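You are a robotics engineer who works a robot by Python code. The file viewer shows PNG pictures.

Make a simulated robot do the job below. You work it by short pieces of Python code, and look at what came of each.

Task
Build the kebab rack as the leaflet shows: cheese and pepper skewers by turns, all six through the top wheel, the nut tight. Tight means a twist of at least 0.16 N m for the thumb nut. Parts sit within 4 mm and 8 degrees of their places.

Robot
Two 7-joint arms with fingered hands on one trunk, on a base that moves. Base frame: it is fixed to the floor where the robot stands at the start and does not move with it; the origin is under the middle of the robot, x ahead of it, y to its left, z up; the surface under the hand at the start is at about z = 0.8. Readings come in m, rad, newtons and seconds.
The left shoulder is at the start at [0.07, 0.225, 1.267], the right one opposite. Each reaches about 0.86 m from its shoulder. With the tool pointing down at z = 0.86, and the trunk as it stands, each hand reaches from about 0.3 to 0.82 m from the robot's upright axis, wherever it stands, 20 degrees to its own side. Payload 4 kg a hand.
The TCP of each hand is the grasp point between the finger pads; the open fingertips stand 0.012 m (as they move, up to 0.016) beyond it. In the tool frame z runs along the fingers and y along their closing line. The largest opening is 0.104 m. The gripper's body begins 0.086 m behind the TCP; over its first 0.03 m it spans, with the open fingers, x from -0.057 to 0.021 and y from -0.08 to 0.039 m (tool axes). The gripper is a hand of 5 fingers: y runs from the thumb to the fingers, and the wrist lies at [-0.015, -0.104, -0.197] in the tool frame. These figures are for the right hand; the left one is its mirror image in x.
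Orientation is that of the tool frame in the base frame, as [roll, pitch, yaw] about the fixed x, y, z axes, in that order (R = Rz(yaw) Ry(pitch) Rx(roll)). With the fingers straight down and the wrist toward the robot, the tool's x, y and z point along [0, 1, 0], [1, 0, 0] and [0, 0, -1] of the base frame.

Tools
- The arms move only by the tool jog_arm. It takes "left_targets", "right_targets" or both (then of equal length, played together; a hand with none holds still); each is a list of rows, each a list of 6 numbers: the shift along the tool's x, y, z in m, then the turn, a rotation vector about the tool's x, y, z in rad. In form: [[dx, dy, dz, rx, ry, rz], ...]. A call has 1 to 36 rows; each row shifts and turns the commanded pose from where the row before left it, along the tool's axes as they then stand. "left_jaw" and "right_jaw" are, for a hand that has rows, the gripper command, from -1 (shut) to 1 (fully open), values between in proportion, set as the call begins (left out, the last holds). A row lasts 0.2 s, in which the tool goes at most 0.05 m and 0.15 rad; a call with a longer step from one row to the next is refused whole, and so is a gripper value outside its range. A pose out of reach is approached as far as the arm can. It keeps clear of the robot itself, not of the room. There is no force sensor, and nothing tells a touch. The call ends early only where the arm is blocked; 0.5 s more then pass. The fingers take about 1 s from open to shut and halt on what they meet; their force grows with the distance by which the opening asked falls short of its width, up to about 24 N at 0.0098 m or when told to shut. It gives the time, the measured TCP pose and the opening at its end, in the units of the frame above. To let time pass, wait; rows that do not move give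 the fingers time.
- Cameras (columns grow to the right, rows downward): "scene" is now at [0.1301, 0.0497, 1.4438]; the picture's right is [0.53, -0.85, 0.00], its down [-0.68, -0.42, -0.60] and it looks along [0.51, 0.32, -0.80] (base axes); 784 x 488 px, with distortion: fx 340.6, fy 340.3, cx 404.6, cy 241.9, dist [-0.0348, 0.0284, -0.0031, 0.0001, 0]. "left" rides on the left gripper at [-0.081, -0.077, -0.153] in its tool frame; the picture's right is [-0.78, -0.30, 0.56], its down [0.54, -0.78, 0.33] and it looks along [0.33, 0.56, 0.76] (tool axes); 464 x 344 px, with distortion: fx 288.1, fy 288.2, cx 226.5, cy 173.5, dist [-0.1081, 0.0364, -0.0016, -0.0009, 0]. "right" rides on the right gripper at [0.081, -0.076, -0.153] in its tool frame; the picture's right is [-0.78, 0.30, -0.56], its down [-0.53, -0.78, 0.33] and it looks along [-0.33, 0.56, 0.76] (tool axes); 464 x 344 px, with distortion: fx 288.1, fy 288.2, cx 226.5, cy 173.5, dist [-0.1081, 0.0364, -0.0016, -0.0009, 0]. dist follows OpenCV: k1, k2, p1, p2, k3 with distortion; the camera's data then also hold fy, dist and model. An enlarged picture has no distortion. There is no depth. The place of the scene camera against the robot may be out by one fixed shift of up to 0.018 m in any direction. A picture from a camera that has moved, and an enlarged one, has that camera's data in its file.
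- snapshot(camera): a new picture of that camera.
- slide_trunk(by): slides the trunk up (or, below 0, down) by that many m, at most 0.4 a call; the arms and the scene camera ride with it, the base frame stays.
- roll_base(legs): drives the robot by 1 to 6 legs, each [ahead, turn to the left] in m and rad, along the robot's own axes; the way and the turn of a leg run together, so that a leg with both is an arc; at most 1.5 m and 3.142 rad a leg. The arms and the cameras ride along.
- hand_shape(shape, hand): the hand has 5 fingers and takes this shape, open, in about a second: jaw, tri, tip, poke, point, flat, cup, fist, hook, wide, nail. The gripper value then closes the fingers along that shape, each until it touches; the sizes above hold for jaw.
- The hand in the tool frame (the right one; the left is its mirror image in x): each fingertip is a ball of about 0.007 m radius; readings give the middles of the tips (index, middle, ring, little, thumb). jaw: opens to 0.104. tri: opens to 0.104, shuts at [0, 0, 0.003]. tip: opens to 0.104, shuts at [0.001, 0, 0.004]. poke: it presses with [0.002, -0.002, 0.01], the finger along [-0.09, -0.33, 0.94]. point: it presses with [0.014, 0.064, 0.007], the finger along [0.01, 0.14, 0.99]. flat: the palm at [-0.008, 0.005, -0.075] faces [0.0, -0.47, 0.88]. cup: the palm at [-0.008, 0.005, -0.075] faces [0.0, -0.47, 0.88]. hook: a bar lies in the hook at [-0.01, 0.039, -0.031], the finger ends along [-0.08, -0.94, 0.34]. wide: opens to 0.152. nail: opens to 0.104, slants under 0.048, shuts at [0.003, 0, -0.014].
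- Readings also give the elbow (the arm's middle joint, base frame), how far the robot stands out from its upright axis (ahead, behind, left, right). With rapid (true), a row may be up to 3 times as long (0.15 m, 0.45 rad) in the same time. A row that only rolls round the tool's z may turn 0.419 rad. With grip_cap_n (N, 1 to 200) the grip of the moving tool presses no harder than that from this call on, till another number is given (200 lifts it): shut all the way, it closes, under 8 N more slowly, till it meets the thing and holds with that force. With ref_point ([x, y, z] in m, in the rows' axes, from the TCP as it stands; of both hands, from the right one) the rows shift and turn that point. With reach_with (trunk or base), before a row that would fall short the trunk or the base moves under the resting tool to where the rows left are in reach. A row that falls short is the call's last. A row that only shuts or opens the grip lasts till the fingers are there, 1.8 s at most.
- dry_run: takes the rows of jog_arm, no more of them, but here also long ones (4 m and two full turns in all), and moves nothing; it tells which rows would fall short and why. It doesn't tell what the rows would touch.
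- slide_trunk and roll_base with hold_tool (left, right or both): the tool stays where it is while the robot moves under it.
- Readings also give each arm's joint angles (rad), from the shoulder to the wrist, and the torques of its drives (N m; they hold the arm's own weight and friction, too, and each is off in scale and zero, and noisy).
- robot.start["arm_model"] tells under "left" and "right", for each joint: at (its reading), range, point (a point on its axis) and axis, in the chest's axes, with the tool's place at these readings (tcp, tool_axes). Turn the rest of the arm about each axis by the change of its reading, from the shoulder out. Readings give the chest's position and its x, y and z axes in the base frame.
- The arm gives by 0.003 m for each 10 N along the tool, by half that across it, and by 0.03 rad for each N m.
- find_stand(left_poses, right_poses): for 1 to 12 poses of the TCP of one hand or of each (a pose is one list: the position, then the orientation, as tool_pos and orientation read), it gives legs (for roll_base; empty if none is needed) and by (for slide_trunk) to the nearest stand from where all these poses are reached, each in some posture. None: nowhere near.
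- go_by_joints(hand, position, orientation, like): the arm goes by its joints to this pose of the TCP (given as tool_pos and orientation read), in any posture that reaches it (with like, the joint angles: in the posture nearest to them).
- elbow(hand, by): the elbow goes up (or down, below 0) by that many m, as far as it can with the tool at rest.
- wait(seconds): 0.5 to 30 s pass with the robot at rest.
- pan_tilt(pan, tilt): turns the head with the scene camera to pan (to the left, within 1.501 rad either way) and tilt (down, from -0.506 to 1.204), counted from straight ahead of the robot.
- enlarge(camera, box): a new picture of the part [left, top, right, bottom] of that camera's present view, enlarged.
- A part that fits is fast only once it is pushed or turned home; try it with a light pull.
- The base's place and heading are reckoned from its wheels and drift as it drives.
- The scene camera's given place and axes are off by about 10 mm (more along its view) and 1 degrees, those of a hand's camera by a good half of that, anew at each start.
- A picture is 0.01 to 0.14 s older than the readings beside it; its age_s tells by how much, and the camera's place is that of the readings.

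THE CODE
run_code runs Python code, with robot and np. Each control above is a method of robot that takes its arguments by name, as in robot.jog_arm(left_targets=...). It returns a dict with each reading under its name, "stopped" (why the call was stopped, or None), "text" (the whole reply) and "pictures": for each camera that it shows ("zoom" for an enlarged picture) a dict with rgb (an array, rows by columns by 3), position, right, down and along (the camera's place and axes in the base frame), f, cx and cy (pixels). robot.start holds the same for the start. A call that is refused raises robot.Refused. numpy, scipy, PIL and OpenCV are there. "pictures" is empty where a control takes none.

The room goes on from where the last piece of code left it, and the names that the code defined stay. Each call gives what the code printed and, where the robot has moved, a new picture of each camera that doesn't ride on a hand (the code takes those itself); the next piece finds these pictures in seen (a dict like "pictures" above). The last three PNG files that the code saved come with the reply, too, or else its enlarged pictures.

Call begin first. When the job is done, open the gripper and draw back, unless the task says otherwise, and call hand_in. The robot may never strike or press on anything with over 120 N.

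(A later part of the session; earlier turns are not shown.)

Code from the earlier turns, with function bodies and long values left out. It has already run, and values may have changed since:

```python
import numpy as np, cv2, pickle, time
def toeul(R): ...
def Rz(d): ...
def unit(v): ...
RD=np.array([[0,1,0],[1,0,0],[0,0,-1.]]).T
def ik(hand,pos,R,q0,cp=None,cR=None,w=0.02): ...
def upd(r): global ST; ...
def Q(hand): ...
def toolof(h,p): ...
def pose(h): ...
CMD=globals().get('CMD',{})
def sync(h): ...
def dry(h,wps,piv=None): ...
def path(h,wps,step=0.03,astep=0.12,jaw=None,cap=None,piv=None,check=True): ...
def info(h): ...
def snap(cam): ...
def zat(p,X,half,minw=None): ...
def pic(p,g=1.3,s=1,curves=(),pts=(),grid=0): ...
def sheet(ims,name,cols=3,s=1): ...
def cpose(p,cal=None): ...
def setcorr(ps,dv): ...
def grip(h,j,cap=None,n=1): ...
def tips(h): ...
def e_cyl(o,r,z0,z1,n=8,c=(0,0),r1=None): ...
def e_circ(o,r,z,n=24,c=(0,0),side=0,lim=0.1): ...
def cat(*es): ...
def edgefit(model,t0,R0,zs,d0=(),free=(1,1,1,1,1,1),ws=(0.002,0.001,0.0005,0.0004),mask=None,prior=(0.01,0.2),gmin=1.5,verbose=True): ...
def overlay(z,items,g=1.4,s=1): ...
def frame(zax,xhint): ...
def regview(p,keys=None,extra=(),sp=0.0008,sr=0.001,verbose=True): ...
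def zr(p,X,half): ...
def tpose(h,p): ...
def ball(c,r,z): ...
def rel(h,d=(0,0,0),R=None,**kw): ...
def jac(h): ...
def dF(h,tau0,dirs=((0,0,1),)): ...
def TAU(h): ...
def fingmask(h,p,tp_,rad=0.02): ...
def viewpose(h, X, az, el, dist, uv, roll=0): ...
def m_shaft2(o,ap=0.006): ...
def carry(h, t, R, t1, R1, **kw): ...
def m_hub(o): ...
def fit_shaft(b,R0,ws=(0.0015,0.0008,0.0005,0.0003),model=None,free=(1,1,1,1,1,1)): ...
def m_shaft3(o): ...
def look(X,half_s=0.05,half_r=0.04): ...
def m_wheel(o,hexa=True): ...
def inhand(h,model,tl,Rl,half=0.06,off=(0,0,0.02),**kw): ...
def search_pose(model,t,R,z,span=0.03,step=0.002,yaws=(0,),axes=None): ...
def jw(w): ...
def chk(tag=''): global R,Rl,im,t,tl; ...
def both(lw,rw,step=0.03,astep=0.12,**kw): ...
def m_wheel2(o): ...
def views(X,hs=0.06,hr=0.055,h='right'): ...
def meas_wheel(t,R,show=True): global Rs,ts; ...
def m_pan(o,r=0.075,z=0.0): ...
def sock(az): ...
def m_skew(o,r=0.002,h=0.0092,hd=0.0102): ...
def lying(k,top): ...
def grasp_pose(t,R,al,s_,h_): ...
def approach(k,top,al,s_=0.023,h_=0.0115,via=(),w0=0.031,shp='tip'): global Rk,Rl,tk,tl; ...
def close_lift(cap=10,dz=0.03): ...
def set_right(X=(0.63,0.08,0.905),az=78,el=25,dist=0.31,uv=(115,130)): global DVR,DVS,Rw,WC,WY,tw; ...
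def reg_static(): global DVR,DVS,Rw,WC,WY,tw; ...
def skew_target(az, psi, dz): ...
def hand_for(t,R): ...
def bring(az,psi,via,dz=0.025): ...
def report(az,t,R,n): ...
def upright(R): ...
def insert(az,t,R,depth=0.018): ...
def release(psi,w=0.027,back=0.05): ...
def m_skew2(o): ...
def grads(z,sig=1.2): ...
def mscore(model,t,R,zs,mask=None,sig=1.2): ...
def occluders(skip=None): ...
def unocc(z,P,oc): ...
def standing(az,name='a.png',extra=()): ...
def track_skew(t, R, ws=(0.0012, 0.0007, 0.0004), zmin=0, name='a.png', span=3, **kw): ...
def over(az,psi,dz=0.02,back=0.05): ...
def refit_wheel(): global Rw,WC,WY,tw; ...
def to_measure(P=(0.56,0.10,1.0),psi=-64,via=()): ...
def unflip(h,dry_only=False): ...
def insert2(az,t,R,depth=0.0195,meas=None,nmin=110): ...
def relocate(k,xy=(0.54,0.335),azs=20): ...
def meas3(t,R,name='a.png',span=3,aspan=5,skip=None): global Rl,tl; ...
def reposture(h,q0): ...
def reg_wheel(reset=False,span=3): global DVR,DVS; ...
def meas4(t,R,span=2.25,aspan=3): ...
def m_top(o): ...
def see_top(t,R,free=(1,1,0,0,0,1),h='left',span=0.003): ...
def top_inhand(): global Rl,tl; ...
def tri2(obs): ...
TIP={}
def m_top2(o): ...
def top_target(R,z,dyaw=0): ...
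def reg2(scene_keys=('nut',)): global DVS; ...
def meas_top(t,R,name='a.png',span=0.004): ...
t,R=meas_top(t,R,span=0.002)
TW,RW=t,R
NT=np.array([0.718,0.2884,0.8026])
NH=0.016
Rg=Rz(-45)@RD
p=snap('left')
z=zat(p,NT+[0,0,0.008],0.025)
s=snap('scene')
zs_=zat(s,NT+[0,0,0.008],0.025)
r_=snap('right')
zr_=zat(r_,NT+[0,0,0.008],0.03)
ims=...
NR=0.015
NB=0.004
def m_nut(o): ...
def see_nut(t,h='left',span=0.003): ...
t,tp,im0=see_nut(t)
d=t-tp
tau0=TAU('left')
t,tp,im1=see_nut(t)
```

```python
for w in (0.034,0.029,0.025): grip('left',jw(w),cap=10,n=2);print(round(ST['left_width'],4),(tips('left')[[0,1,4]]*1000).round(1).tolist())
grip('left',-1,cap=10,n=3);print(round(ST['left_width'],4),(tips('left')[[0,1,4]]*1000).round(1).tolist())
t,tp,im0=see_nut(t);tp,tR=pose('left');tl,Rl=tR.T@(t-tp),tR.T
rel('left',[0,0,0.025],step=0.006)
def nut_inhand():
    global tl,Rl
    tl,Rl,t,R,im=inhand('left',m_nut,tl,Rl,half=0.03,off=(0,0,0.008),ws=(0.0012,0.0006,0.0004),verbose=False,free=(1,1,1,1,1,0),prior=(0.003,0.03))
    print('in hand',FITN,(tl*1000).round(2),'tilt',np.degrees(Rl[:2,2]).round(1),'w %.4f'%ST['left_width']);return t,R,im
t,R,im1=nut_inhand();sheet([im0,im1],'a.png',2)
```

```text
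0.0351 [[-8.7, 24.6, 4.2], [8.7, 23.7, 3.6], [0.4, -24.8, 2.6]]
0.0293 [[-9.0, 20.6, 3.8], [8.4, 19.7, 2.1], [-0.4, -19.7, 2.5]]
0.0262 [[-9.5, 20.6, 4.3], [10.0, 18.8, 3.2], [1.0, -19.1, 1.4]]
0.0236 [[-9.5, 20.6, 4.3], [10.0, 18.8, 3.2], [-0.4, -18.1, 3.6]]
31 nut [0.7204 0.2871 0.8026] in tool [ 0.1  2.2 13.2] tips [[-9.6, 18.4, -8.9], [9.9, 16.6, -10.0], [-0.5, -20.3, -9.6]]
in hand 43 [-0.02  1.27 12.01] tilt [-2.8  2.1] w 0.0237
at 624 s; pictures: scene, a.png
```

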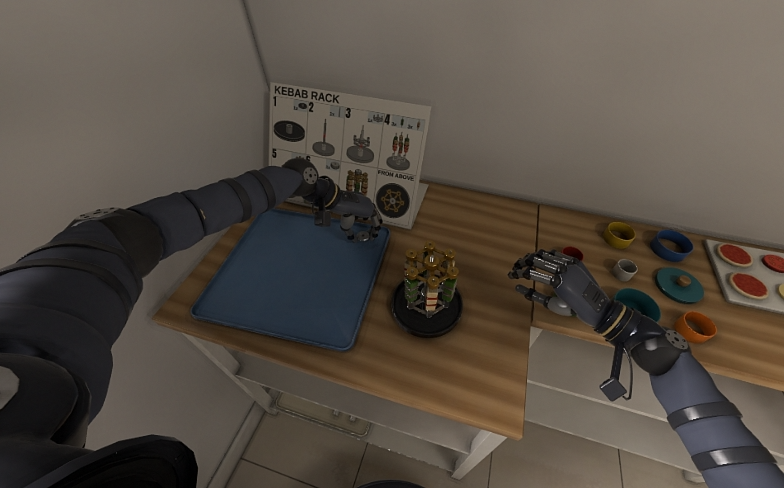

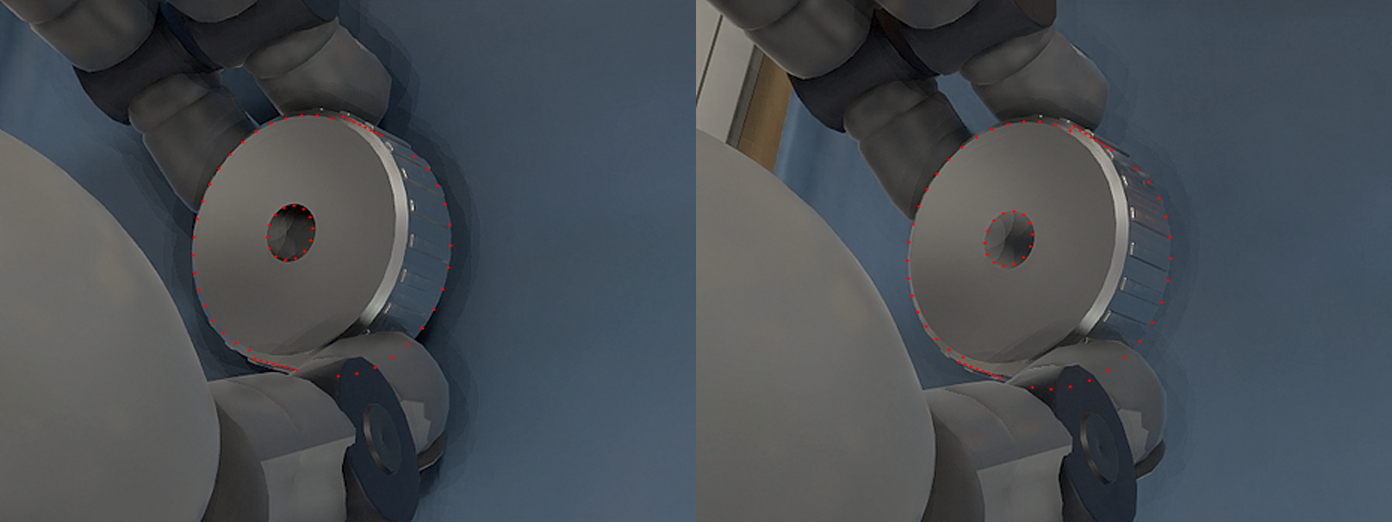

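```python
sync('left');SH=TIP['s'].copy()
path('left',[([0.69,0.27,0.90],Rz(-45)@RD),([0.65,0.19,1.005],Rz(-70)@RD),([SH[0],SH[1],1.005],Rz(-109)@RD)],step=0.02,astep=0.08);info('left')
t,R,im0=nut_inhand();r_=snap('right');z1=zat(r_,t,0.024);ims=[im0,overlay(z1,[(m_nut,t,R)],s=1.5)]
path('left',[([SH[0],SH[1],1.005],Rz(-19)@RD)],step=0.02,astep=0.1);info('left')
t,R,im0=nut_inhand();r_=snap('right');z2=zat(r_,t,0.024);ims+=[im0,overlay(z2,[(m_nut,t,R)],s=1.5)]
sheet(ims,'a.png',2)
```

```text
left pos [0.624  0.084  1.0046] err mm [-1.42 -0.04 -0.44] deg [ 0.29  0.01 -0.27] w 0.0247 elbow [0.4314, 0.369, 1.1739] q [ 1.18  0.68 -1.17  1.49  1.85 -1.44 -1.19] chest [0.1103, -0.0507, 1.2689] out [0.622, 0.27, 0.497, 0.447]
in hand 43 [ 0.79  2.08 13.15] tilt [-1.8  1.2] w 0.0247
left pos [0.626  0.0858 1.0051] err mm [0.6  1.76 0.05] deg [ 0.09 -0.12 -0.15] w 0.0243 elbow [0.3918, 0.4046, 1.1629] q [ 1.09  0.84 -1.22  2.08  0.81 -1.27  0.86] chest [0.1106, -0.0513, 1.266] out [0.591, 0.27, 0.531, 0.448]
in hand 40 [ 0.04  1.29 12.26] tilt [-2.4  1.8] w 0.0243
at 632 s; pictures: scene, a.png
```

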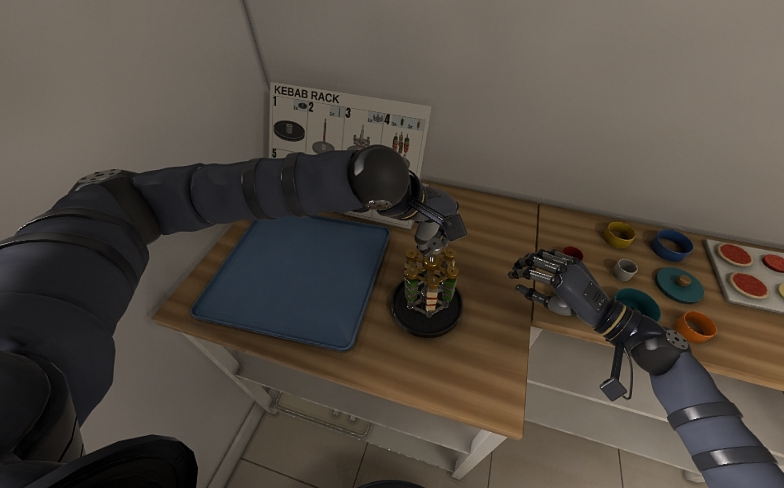

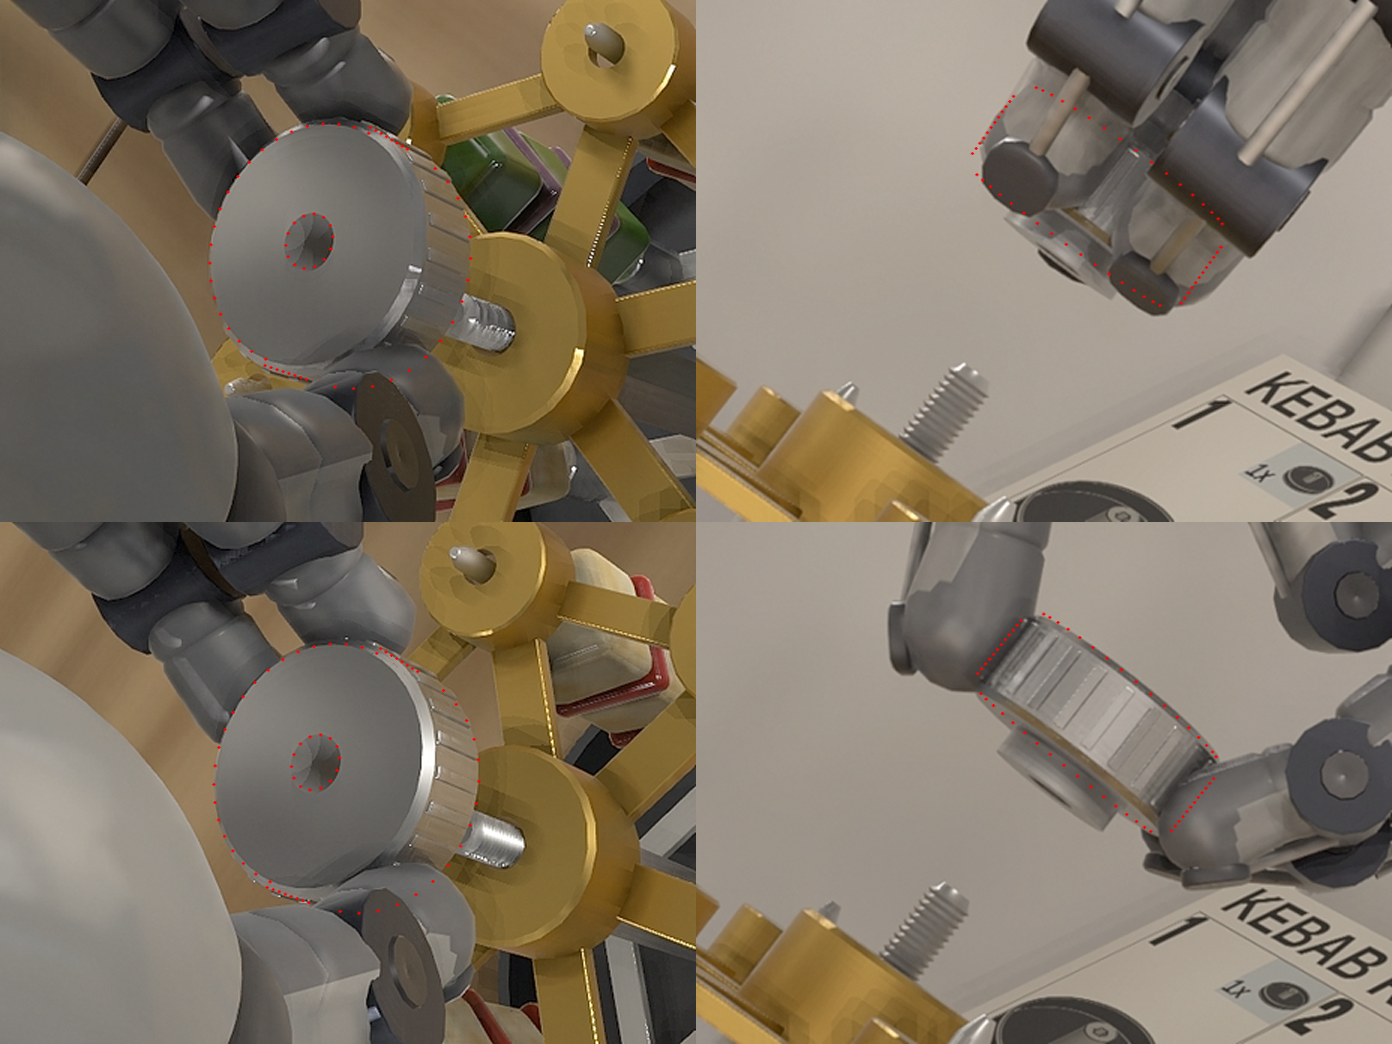

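```python
RC=0.009
def m_nut(o):
    if o[2]>0.04: return cat(e_circ(o,NR-0.0008,NH-0.0003,40,side=-1,lim=-0.1),e_circ(o,0.0032,NH,14),e_circ(o,NR-0.0012,NH,24,side=1,lim=0.3),e_circ(o,NR-0.0003,NB+0.0005,36,side=1,lim=0.2))
    es=[e_circ(o,NR-0.001,NH,48,side=1 if o[2]<NH else -1,lim=0.3),e_cyl(o,RC,0.0006,NB-0.0012,4),e_circ(o,RC-0.0002,0,40,side=1 if o[2]>0 else -1,lim=0.2),e_circ(o,NR-0.001,NB,48,side=1,lim=0.3)]
    return cat(*es)
def m_thr(o): return cat(e_cyl(o,0.0029,-0.011,-0.0015,12),e_circ(o,0.002,0,16,side=-1,lim=0.0))
def regtop(p,span=0.003):
    p.pop('_pose',None);p['dv']=np.zeros(6);setcorr([p],p['dv']);z=zr(p,TW+[0,0,0.008],0.052);o=cpose(z)[0];vd=unit(TW-o);sd=unit(np.cross(vd,[0,0,1]));ud=np.cross(sd,vd)
    _,t,_=search_pose(m_top2,TW,RW,z,span,0.0005,axes=[sd,ud])
    t,R,_=edgefit(m_top2,t,RW,[z],free=(1,1,1,0,0,0),ws=(0.0008,0.0005,0.0004),verbose=False,prior=(0.001,0.01));n=FITN
    d=t-TW;d-=vd*(d@vd);p['dv'][:3]=-d;setcorr([p,z],p['dv']);return z,n
l_=snap('left');r_=snap('right');zl,n1=regtop(l_);zrr,n2=regtop(r_);print(n1,n2,l_['dv'][:3],r_['dv'][:3])
zn=zr(r_,t+[0,0,0.004],0.02)
for rc in (0.008,0.0085,0.009,0.0095):
    RC=rc;b_=search_pose(m_nut,t,R,zn,0.002,0.0003,axes=[unit(np.cross(t-cpose(zn)[0],[0,0,1])),[0,0,1]]);print(rc,b_[0],b_[1])
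sheet([overlay(zl,[(m_top2,TW,RW),(m_thr,SH,np.eye(3))],s=1.5),overlay(zr(r_,SH,0.025),[(m_top2,TW,RW),(m_thr,SH,np.eye(3))],s=1.5),pic(zn,s=2)],'a.png',2)
```

```text
118 67 [-0.0004 -0.0016 -0.0005] [ 0.0002 -0.0001 -0.0003]
0.008 0.7639158190065517 [0.6279 0.0852 0.9923]
0.0085 0.7170052254396064 [0.6276 0.0853 0.9923]
0.009 0.7057523861679438 [0.6271 0.0855 0.9923]
0.0095 0.6926497539566648 [0.6268 0.0856 0.9923]
at 632 s; pictures: a.png
```

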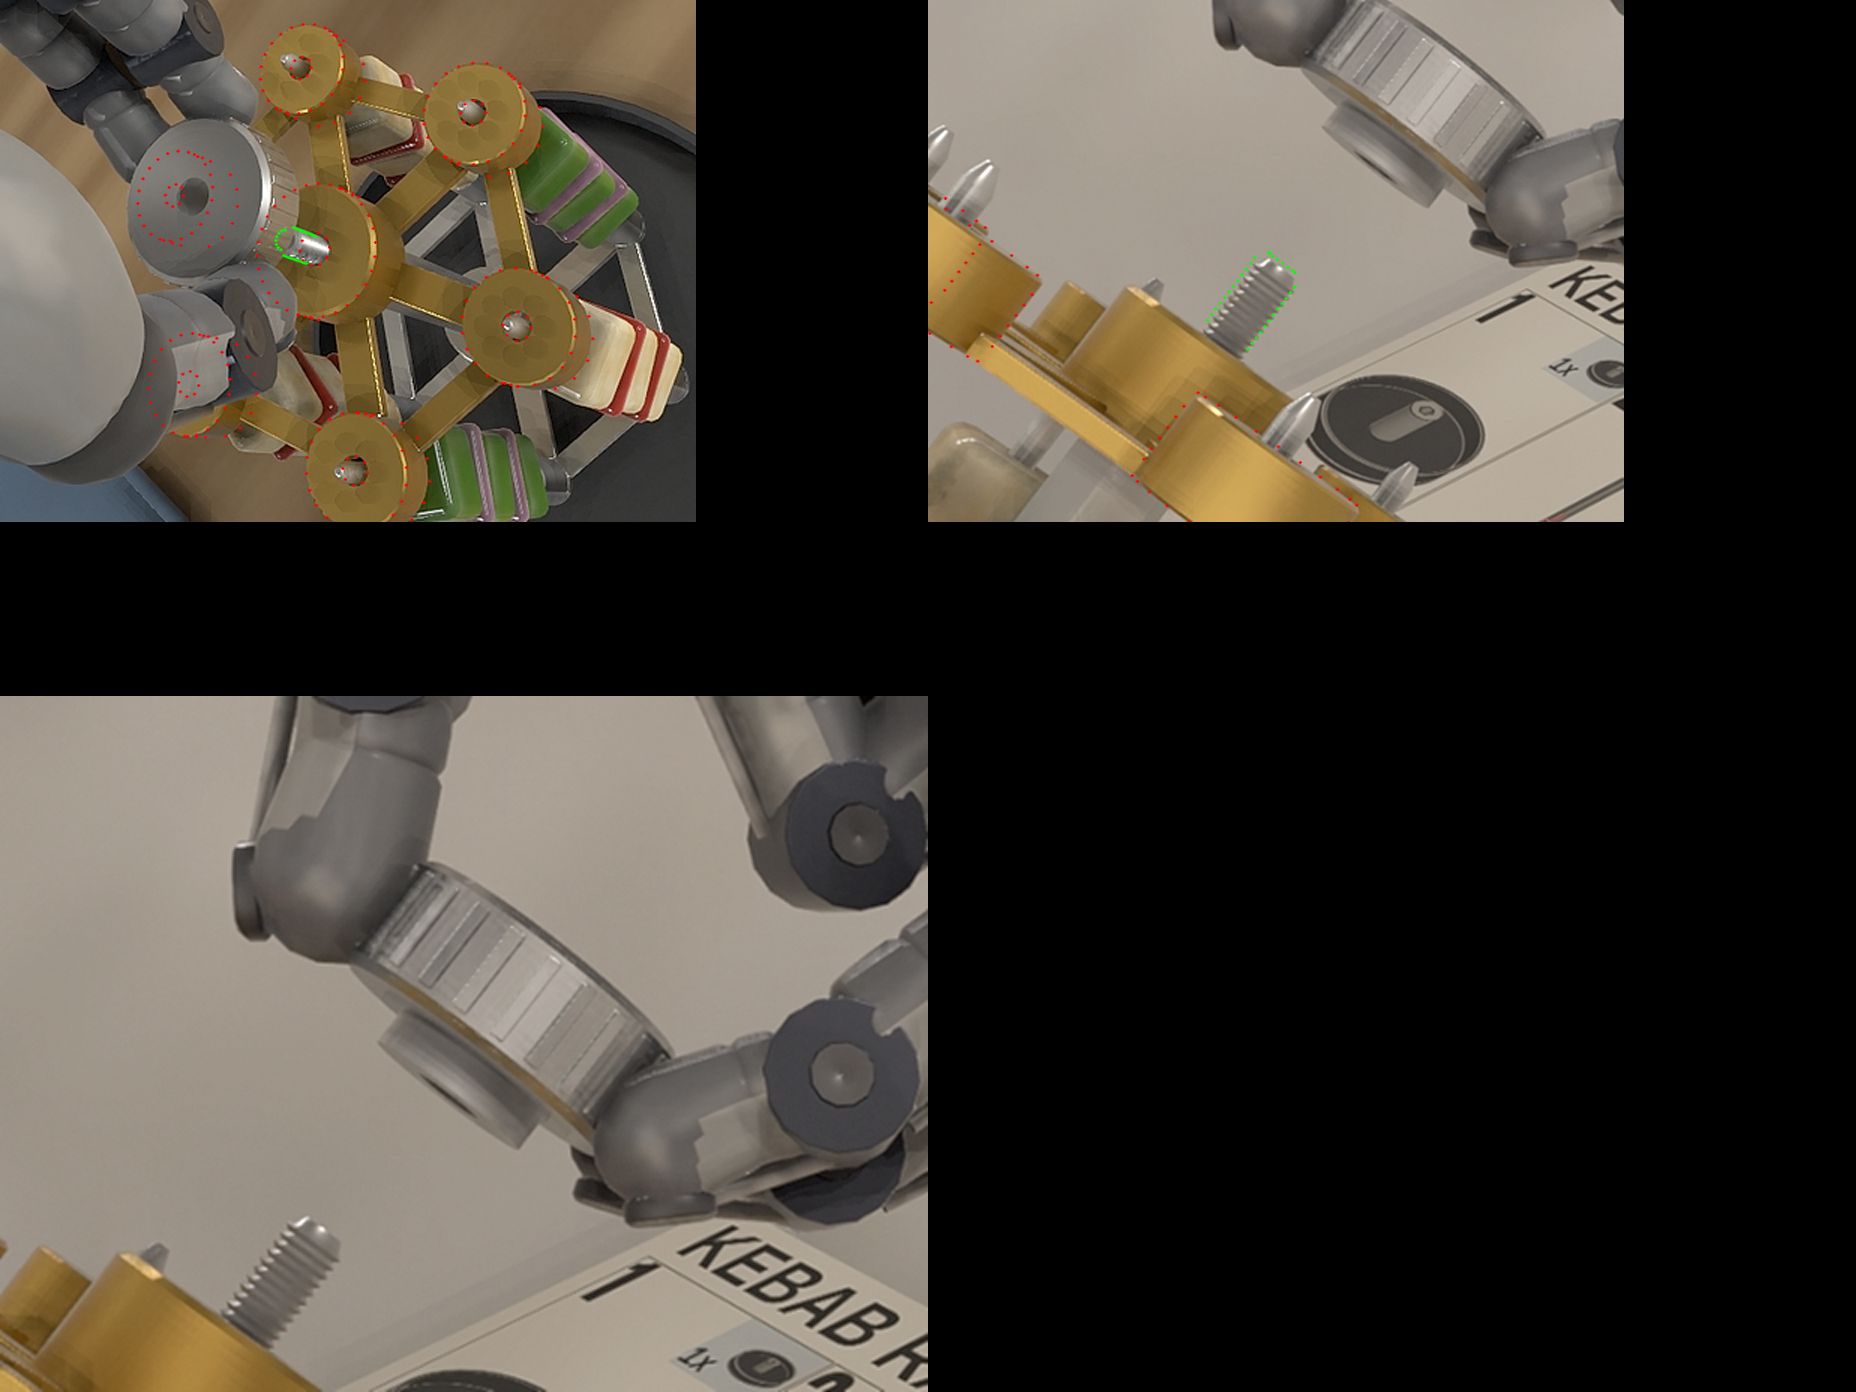

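```python
RC=0.008
def meas_nut(t,R,name='a.png',span=0.002,free=(1,1,1,1,1,0),quiet=False):
    l_=snap('left');r_=snap('right');zl,n1=regtop(l_);zrr,n2=regtop(r_)
    zn=zr(r_,t+[0,0,0.002],0.02);zm=zr(l_,t+[0,0,0.008],0.028);o=cpose(zn)[0];sd=unit(np.cross(t-o,[0,0,1]));vr=unit(t-o)
    _,t,_=search_pose(m_nut,t,R,zn,span,0.0003,axes=[sd,[0,0,1]])
    _,t,_=search_pose(m_nut,t,R,zm,span*1.5,0.0003,axes=[vr,[0,0,0]])
    t,R,_=edgefit(m_nut,t,R,[zn,zm],ws=(0.0007,0.0005,0.0003),free=free,verbose=False,prior=(0.01,0.05));n=[int((np.abs(r)<0.15).sum()) for r in FITR]
    if not quiet: print([n1,n2],n,'off',((t-SH)*1000).round(2),'tilt',np.degrees(R[:2,2]).round(1))
    if name: sheet([overlay(zm,[(m_nut,t,R)],s=1.6),overlay(zn,[(m_nut,t,R),(m_thr,SH,np.eye(3))],s=1.6)],name,2)
    return t,R
SH=np.array([0.6255,0.0839,0.9755])
t,R=meas_nut(t,R)
sync('left');P0=np.array([SH[0],SH[1],0.988])
for y1 in (10,20,30,40,-130,-150,-170): print(y1,dry('left',[(P0,Rz(y)@RD) for y in np.linspace(-19,y1,5)]).split('\n')[0][:150],ik('left',P0,Rz(y1)@RD,Q('left'))[0].round(2))
```

```text
[118, 58] [55, 40] off [ 1.54 -0.86 16.57] tilt [ 0.3 -0.3]
10 every row is in reach [ 1.05  0.69 -1.23  2.07  0.57 -1.64  1.37]
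20 every row is in reach [ 1.04  0.63 -1.23  2.04  0.54 -1.78  1.52]
30 every row is in reach [ 1.04  0.56 -1.22  2.    0.52 -1.91  1.65]
40 every row is in reach [ 1.16  0.54 -1.35  1.95  0.63 -1.96  1.89]
-130 every row is in reach [ 1.04  0.49 -0.91  1.32  1.68 -1.8  -1.5 ]
-150 every row is in reach [ 1.13  0.41 -1.01  1.2   1.69 -1.96 -1.81]
-170 every row is in reach [ 1.31  0.38 -1.36  1.12  1.84 -1.96 -2.14]
at 632 s; pictures: scene, a.png
```

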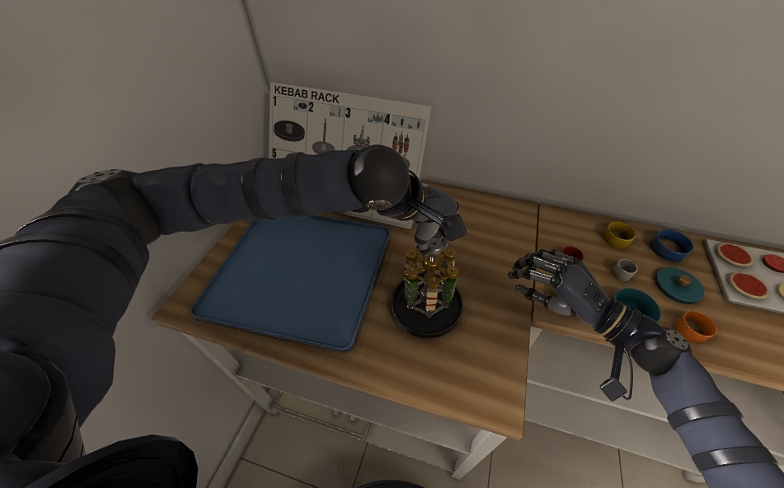

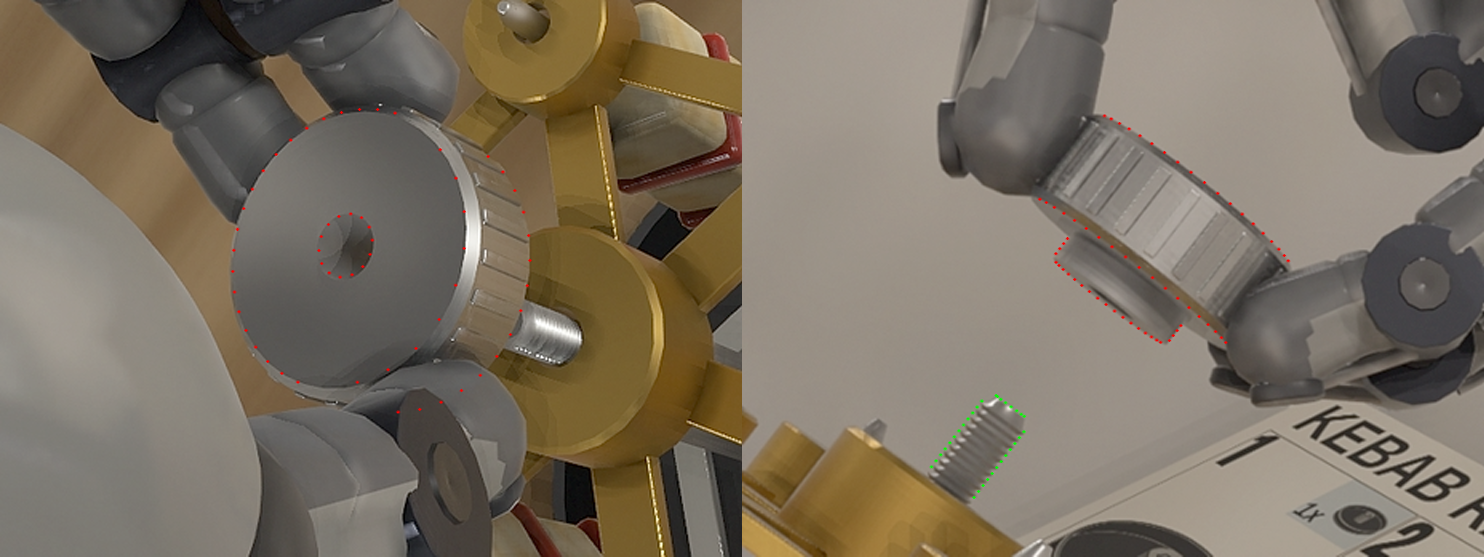

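```python
sync('left');t1=SH+[0,0,0.008];R1=Rz(39)@R;carry('left',t,R,t1,R1,astep=0.1,step=0.004);info('left')
t,R=meas_nut(t1,R1,span=0.003)
for i in range(4):
    e=t-SH-[0,0,0.002]
    if np.linalg.norm(e[:2])<0.0005 and abs(e[2])<0.001: break
    d=-e*[0.8,0.8,1];rel('left',d,step=0.003);t,R=meas_nut(t+d,R)
```

```text
left pos [0.6227 0.0851 0.9969] err mm [-0.3  -0.29  0.4 ] deg [-0.12  0.34  0.02] w 0.0244 elbow [0.4236, 0.3539, 1.1373] q [ 1.06  0.63 -1.23  2.05  0.56 -1.79  1.52] chest [0.1114, -0.0508, 1.2674] out [0.591, 0.27, 0.476, 0.447]
[122, 60] [35, 15] off [ 2.56 -1.79  8.5 ] tilt [-0.6  0.1]
[116, 66] [33, 17] off [-0.46 -1.9   2.06] tilt [-0.5  0.5]
[118, 64] [41, 19] off [-1.38  1.23  1.24] tilt [ 1.4 -0.2]
[124, 63] [47, 24] off [-0.97  0.93  2.03] tilt [ 2.  -0.1]
[122, 63] [49, 37] off [-1.61  1.53  2.9 ] tilt [ 1.3 -0. ]
at 636 s; pictures: scene, a.png
```

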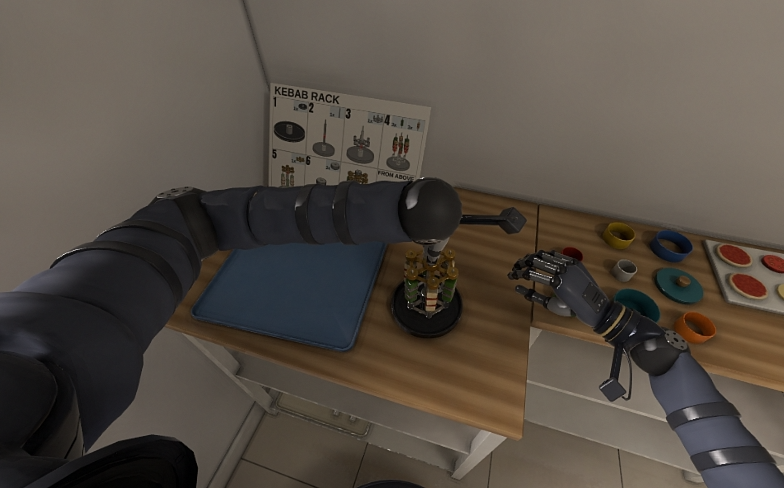

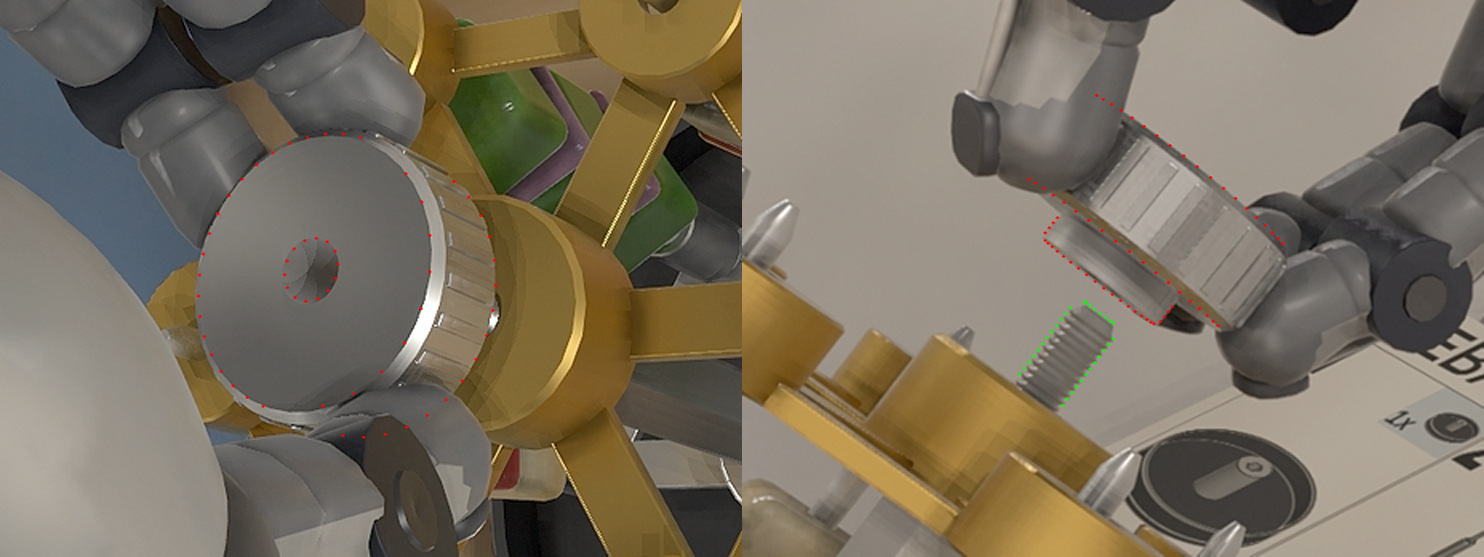

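```python
for i in range(6):
    e=t-SH
    if np.linalg.norm(e[:2])<0.0005: break
    d=-e*[0.7,0.7,0];rel('left',d,step=0.003);print('cmd',(d*1000).round(1),'err',((pose('left')[0]-CMD['left'][0])*1000).round(1),end=' ');t,R=meas_nut(t+d*0.7,R)
```

```text
cmd [ 1.1 -1.1 -0. ] err [-1.7 -1.1  0.9] [115, 69] [42, 38] off [-0.58 -0.2   3.02] tilt [ 0.7 -0.1]
cmd [ 0.4  0.1 -0. ] err [-1.8 -1.1  0.7] [108, 63] [51, 39] off [-0.37 -0.06  3.01] tilt [ 0.9 -0.1]
at 637 s; pictures: scene, a.png
```

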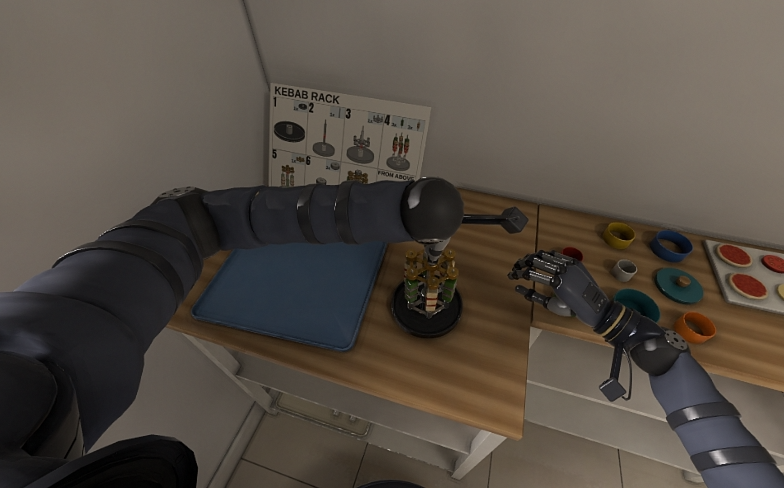

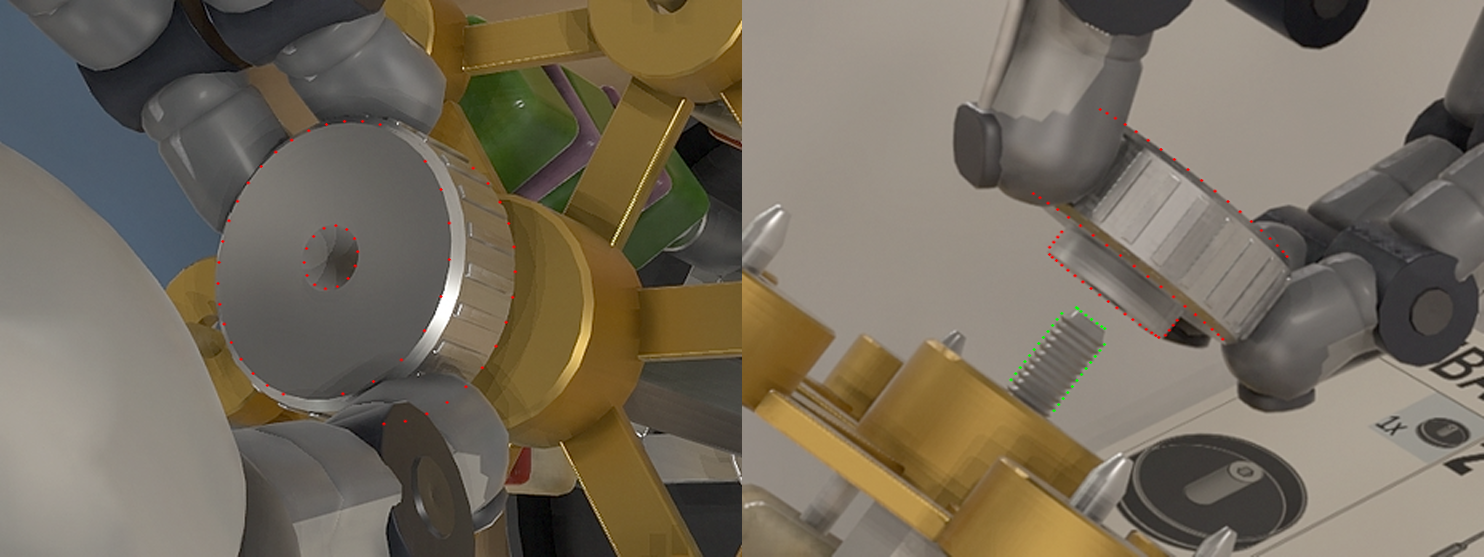

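```python
tau0=None
for i in range(9):
    e=t-SH;d=np.r_[-np.clip(e[:2],-0.001,0.001)*0.5,-0.001]
    if e[2]<0.0012 and e[2]>-0.0003 and np.linalg.norm(e[:2])>0.0009: d[2]=0
    rel('left',d,step=0.002)
    if tau0 is None: tau0=TAU('left')
    f=dF('left',tau0)[0];print('f %.1f'%f,'err',((pose('left')[0]-CMD['left'][0])*1000).round(1),end=' ');t,R=meas_nut(t+d*0.7,R)
    if f>1.8: break
```

```text
f 0.0 err [-1.4 -0.9 -1.2] [113, 61] [54, 40] off [-0.03 -0.21  1.32] tilt [ 0.9 -0.1]
f 0.0 err [-0.7 -0.2  0.8] [118, 62] [50, 38] off [-0.06  0.86  0.78] tilt [0.9 0. ]
f -0.3 err [-0.8 -0.7  1. ] [111, 68] [43, 35] off [ 0.48  0.65 -0.85] tilt [ 0.6 -0.1]
f -0.7 err [-1.4 -0.2  0.3] [104, 64] [44, 16] off [ 1.53 -1.13 -1.19] tilt [ 1.3 -1. ]
f -0.2 err [-0.5 -0.3 -0.1] [116, 67] [46, 39] off [-0.19  0.18 -2.84] tilt [ 0.9 -0. ]
f 0.3 err [-0.4 -0.2  0.7] [109, 66] [45, 39] off [-0.08  0.05 -2.85] tilt [0.8 0.1]
f 0.1 err [-0.1 -1.2  1. ] [111, 61] [49, 37] off [ 0.16  0.33 -4.7 ] tilt [ 0.5 -0.2]
f 0.0 err [-1.8 -0.4  0.4] [106, 66] [48, 41] off [-0.1   0.16 -5.34] tilt [ 0.7 -0.5]
f 0.2 err [-0.7 -1.   0.2] [102, 69] [46, 43] off [ 0.21 -0.19 -5.84] tilt [ 1.2 -0.4]
at 642 s; pictures: scene, a.png
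```

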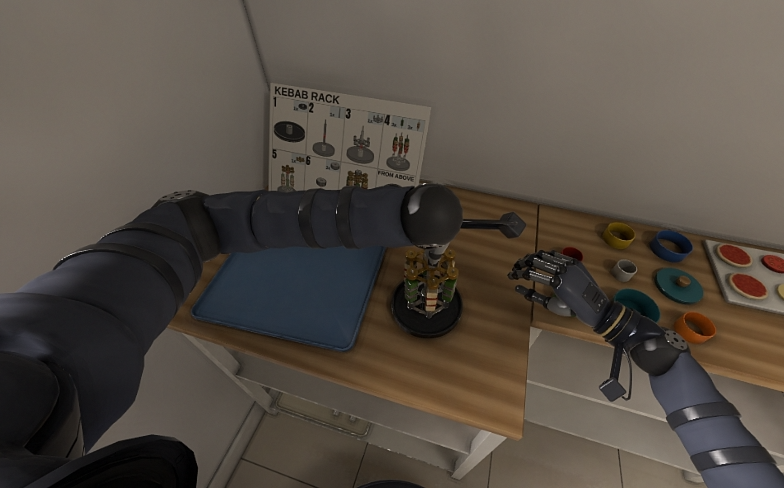

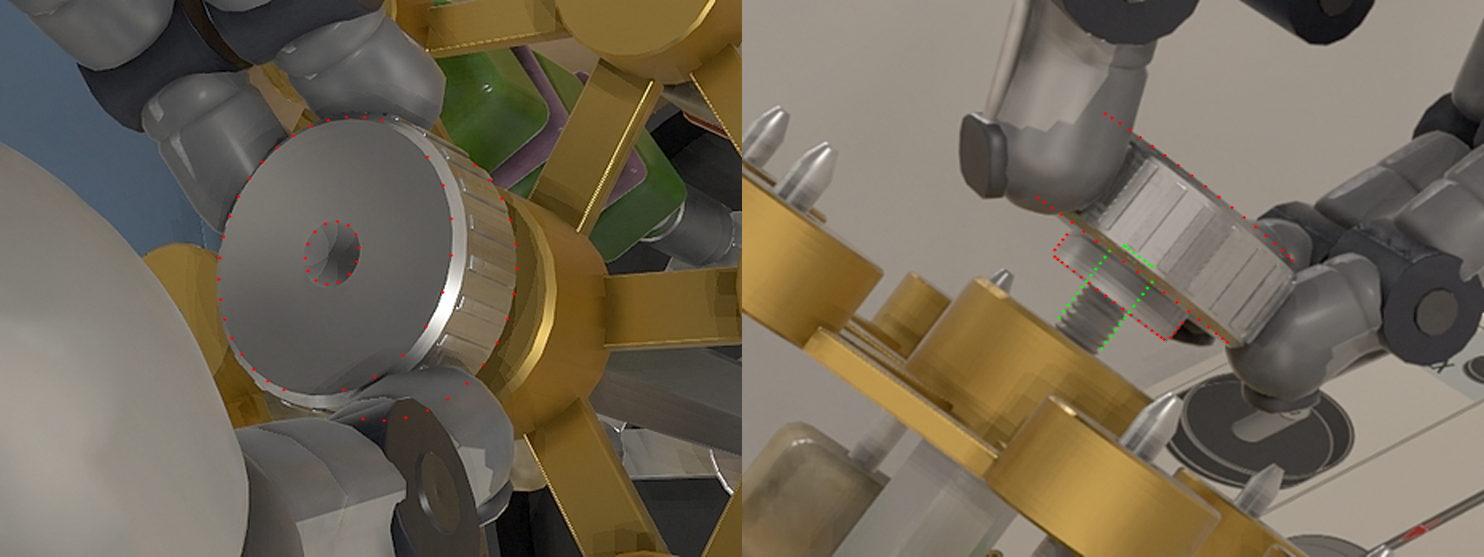

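```python
for i in range(7):
    e=t-SH;d=np.r_[-np.clip(e[:2],-0.001,0.001)*0.4,-0.001]
    rel('left',d,step=0.002)
    f=dF('left',tau0)[0];print('f %.1f'%f,'z %.4f'%pose('left')[0][2],'err',((pose('left')[0]-CMD['left'][0])*1000).round(1),end=' ');t,R=meas_nut(t+d*0.5,R)
    if f>1.8: break
```

```text
f -0.3 z 0.9801 err [-0.9 -2.2 -0.6] [104, 62] [51, 44] off [ 0.08 -0.08 -7.67] tilt [-0.4 -0.5]
f 0.7 z 0.9799 err [-0.6 -1.8  0.3] [97, 60] [52, 39] off [ 0.14  0.05 -7.85] tilt [-0.3 -0.2]
f 2.6 z 0.9804 err [-0.3  0.5  1.8] [100, 54] [42, 23] off [ 1.81 -1.23 -7.94] tilt [ 0.9 -0.2]
at 643 s; pictures: scene, a.png
```

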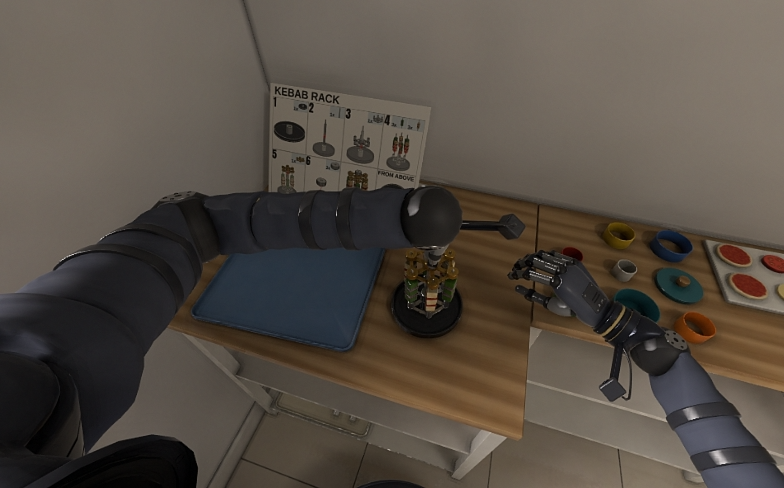

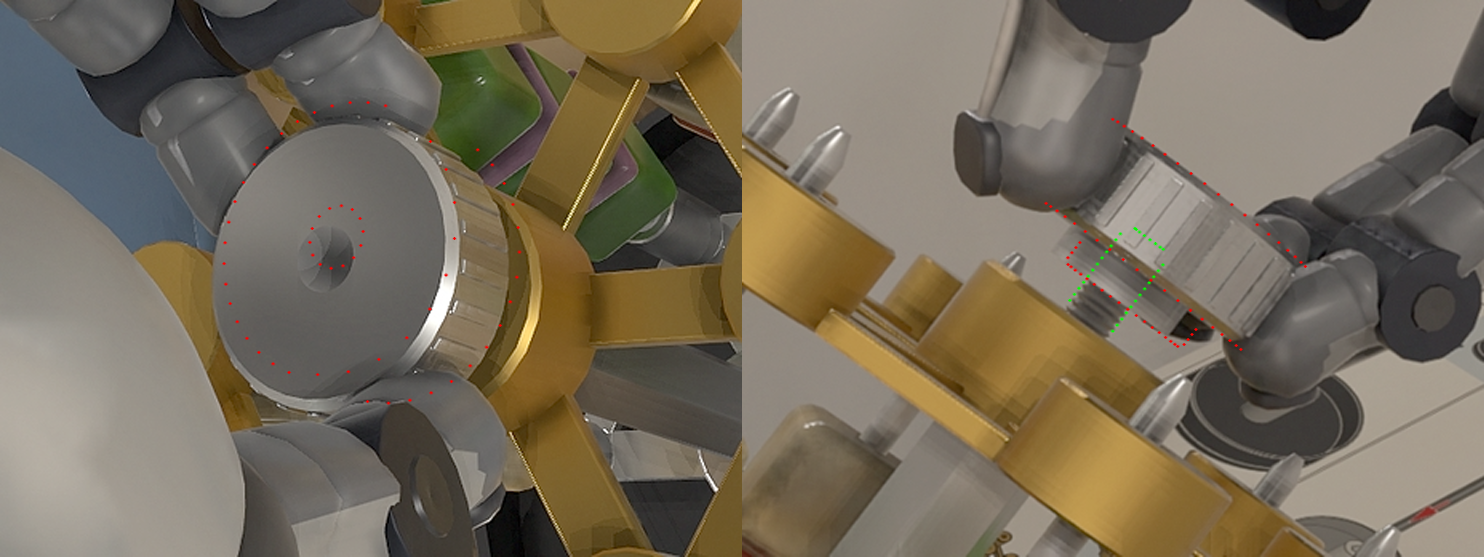

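```python
def m_collar(o): return cat(e_cyl(o,RC,0.0006,NB-0.0012,4),e_circ(o,RC-0.0002,0,60,side=1 if o[2]>0 else -1,lim=0.2),e_circ(o,NR-0.001,NB,48,side=1,lim=0.3),e_circ(o,NR-0.001,NH,48,side=1 if o[2]<NH else -1,lim=0.3))
def rack_now():
    # where the top wheel is now, from the scene camera (fixed calibration) and the left camera
    l_=snap('left');z=zat(l_,TW+[0,0,0.008],0.052)
    best=max((search_pose(m_top2,TW,RW@Rz(a),z,0.003,0.0005) for a in np.arange(-4,4.1,1)),key=lambda b:b[0])
    t,R,_=edgefit(m_top2,best[1],best[2],[z],free=(1,1,0,0,0,1),ws=(0.0008,0.0005,0.0004),verbose=False)
    return t,R,FITN,z
def nut_z(z0,name=None):
    r_=snap('right');zrr,n2=regtop(r_);c=np.array([SH[0],SH[1],z0]);zn=zr(r_,c+[0,0,0.002],0.02);sd=unit(np.cross(c-cpose(zn)[0],[0,0,1]))
    b=max(((mscore(m_collar,c+sd*a+[0,0,dz],np.eye(3),[zn]),a,dz) for a in np.arange(-0.6,0.61,0.3)*0.001 for dz in np.arange(-1.5,1.51,0.1)*0.001))
    c=c+sd*b[1]+[0,0,b[2]];return c[2],b[0],overlay(zn,[(m_collar,c,np.eye(3))],s=1.3)
def hyaw(h='left'):
    R=CMD[h][1];return np.degrees(np.arctan2(R[1,1],R[0,1]))
def npose(y,z,off=(0,0.0013)):
    R=Rz(y)@RD;return np.array([AX[0],AX[1],z])-R@np.array([off[0],off[1],0]),R
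def turn(y0,y1,z0,z1,astep=0.12,n=None,**kw):
    n=n or max(1,int(np.ceil(abs(y1-y0)/20)))
    return path('left',[npose(y0+(y1-y0)*i/n,z0+(z1-z0)*i/n) for i in range(1,n+1)],astep=astep,check=False,**kw)
AX=SH[:2].copy()
print(CMD['left'][0],hyaw(),npose(hyaw(),0.9786)[0],np.degrees(toeul(CMD['left'][1])))
zn_,sc,im=nut_z(0.9676);print('nut z %.4f'%zn_,sc);ims=[im];zc=CMD['left'][0][2];y=hyaw()
for y1 in (-20,-60):
    turn(y,y1,zc,zc-0.0001,astep=0.08);y=y1;zc-=0.0001
    zn_,sc,im=nut_z(zn_);tt,RR,n,z=rack_now();ims.append(im)
    print('yaw',y,'nut z %.4f'%zn_,round(sc),'rack',((tt-TW)*1000).round(1),'%.1f'%np.degrees(toeul(RR@RW.T))[2],n,'err',((pose('left')[0]-CMD['left'][0])*1000).round(1),'w %.4f'%ST['left_width'],TAU('left').round(2))
sheet(ims+[overlay(z,[(m_top2,tt,RR)],s=1.3)],'a.png',2)
```

```text
[0.6241 0.0853 0.9786] 19.853058050856816 [0.6243 0.0835 0.9786] [179.9193  -0.123  109.8532]
nut z 0.9675 52.03251009668736
yaw -20 nut z 0.9682 57 rack [ 0.9 -1.  -0. ] -2.6 83 err [ 0.9 -1.   0.8] w 0.0260 [12.56  2.56  6.85  2.43 -0.42  0.52  0.06]
yaw -60 nut z 0.9682 50 rack [-0.9 -2.4  0. ] -3.4 91 err [-1.4 -2.   2.3] w 0.0248 [13.5   1.57  7.35  1.91  0.22  0.61  0.04]
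at 648 s; pictures: scene, a.png
```

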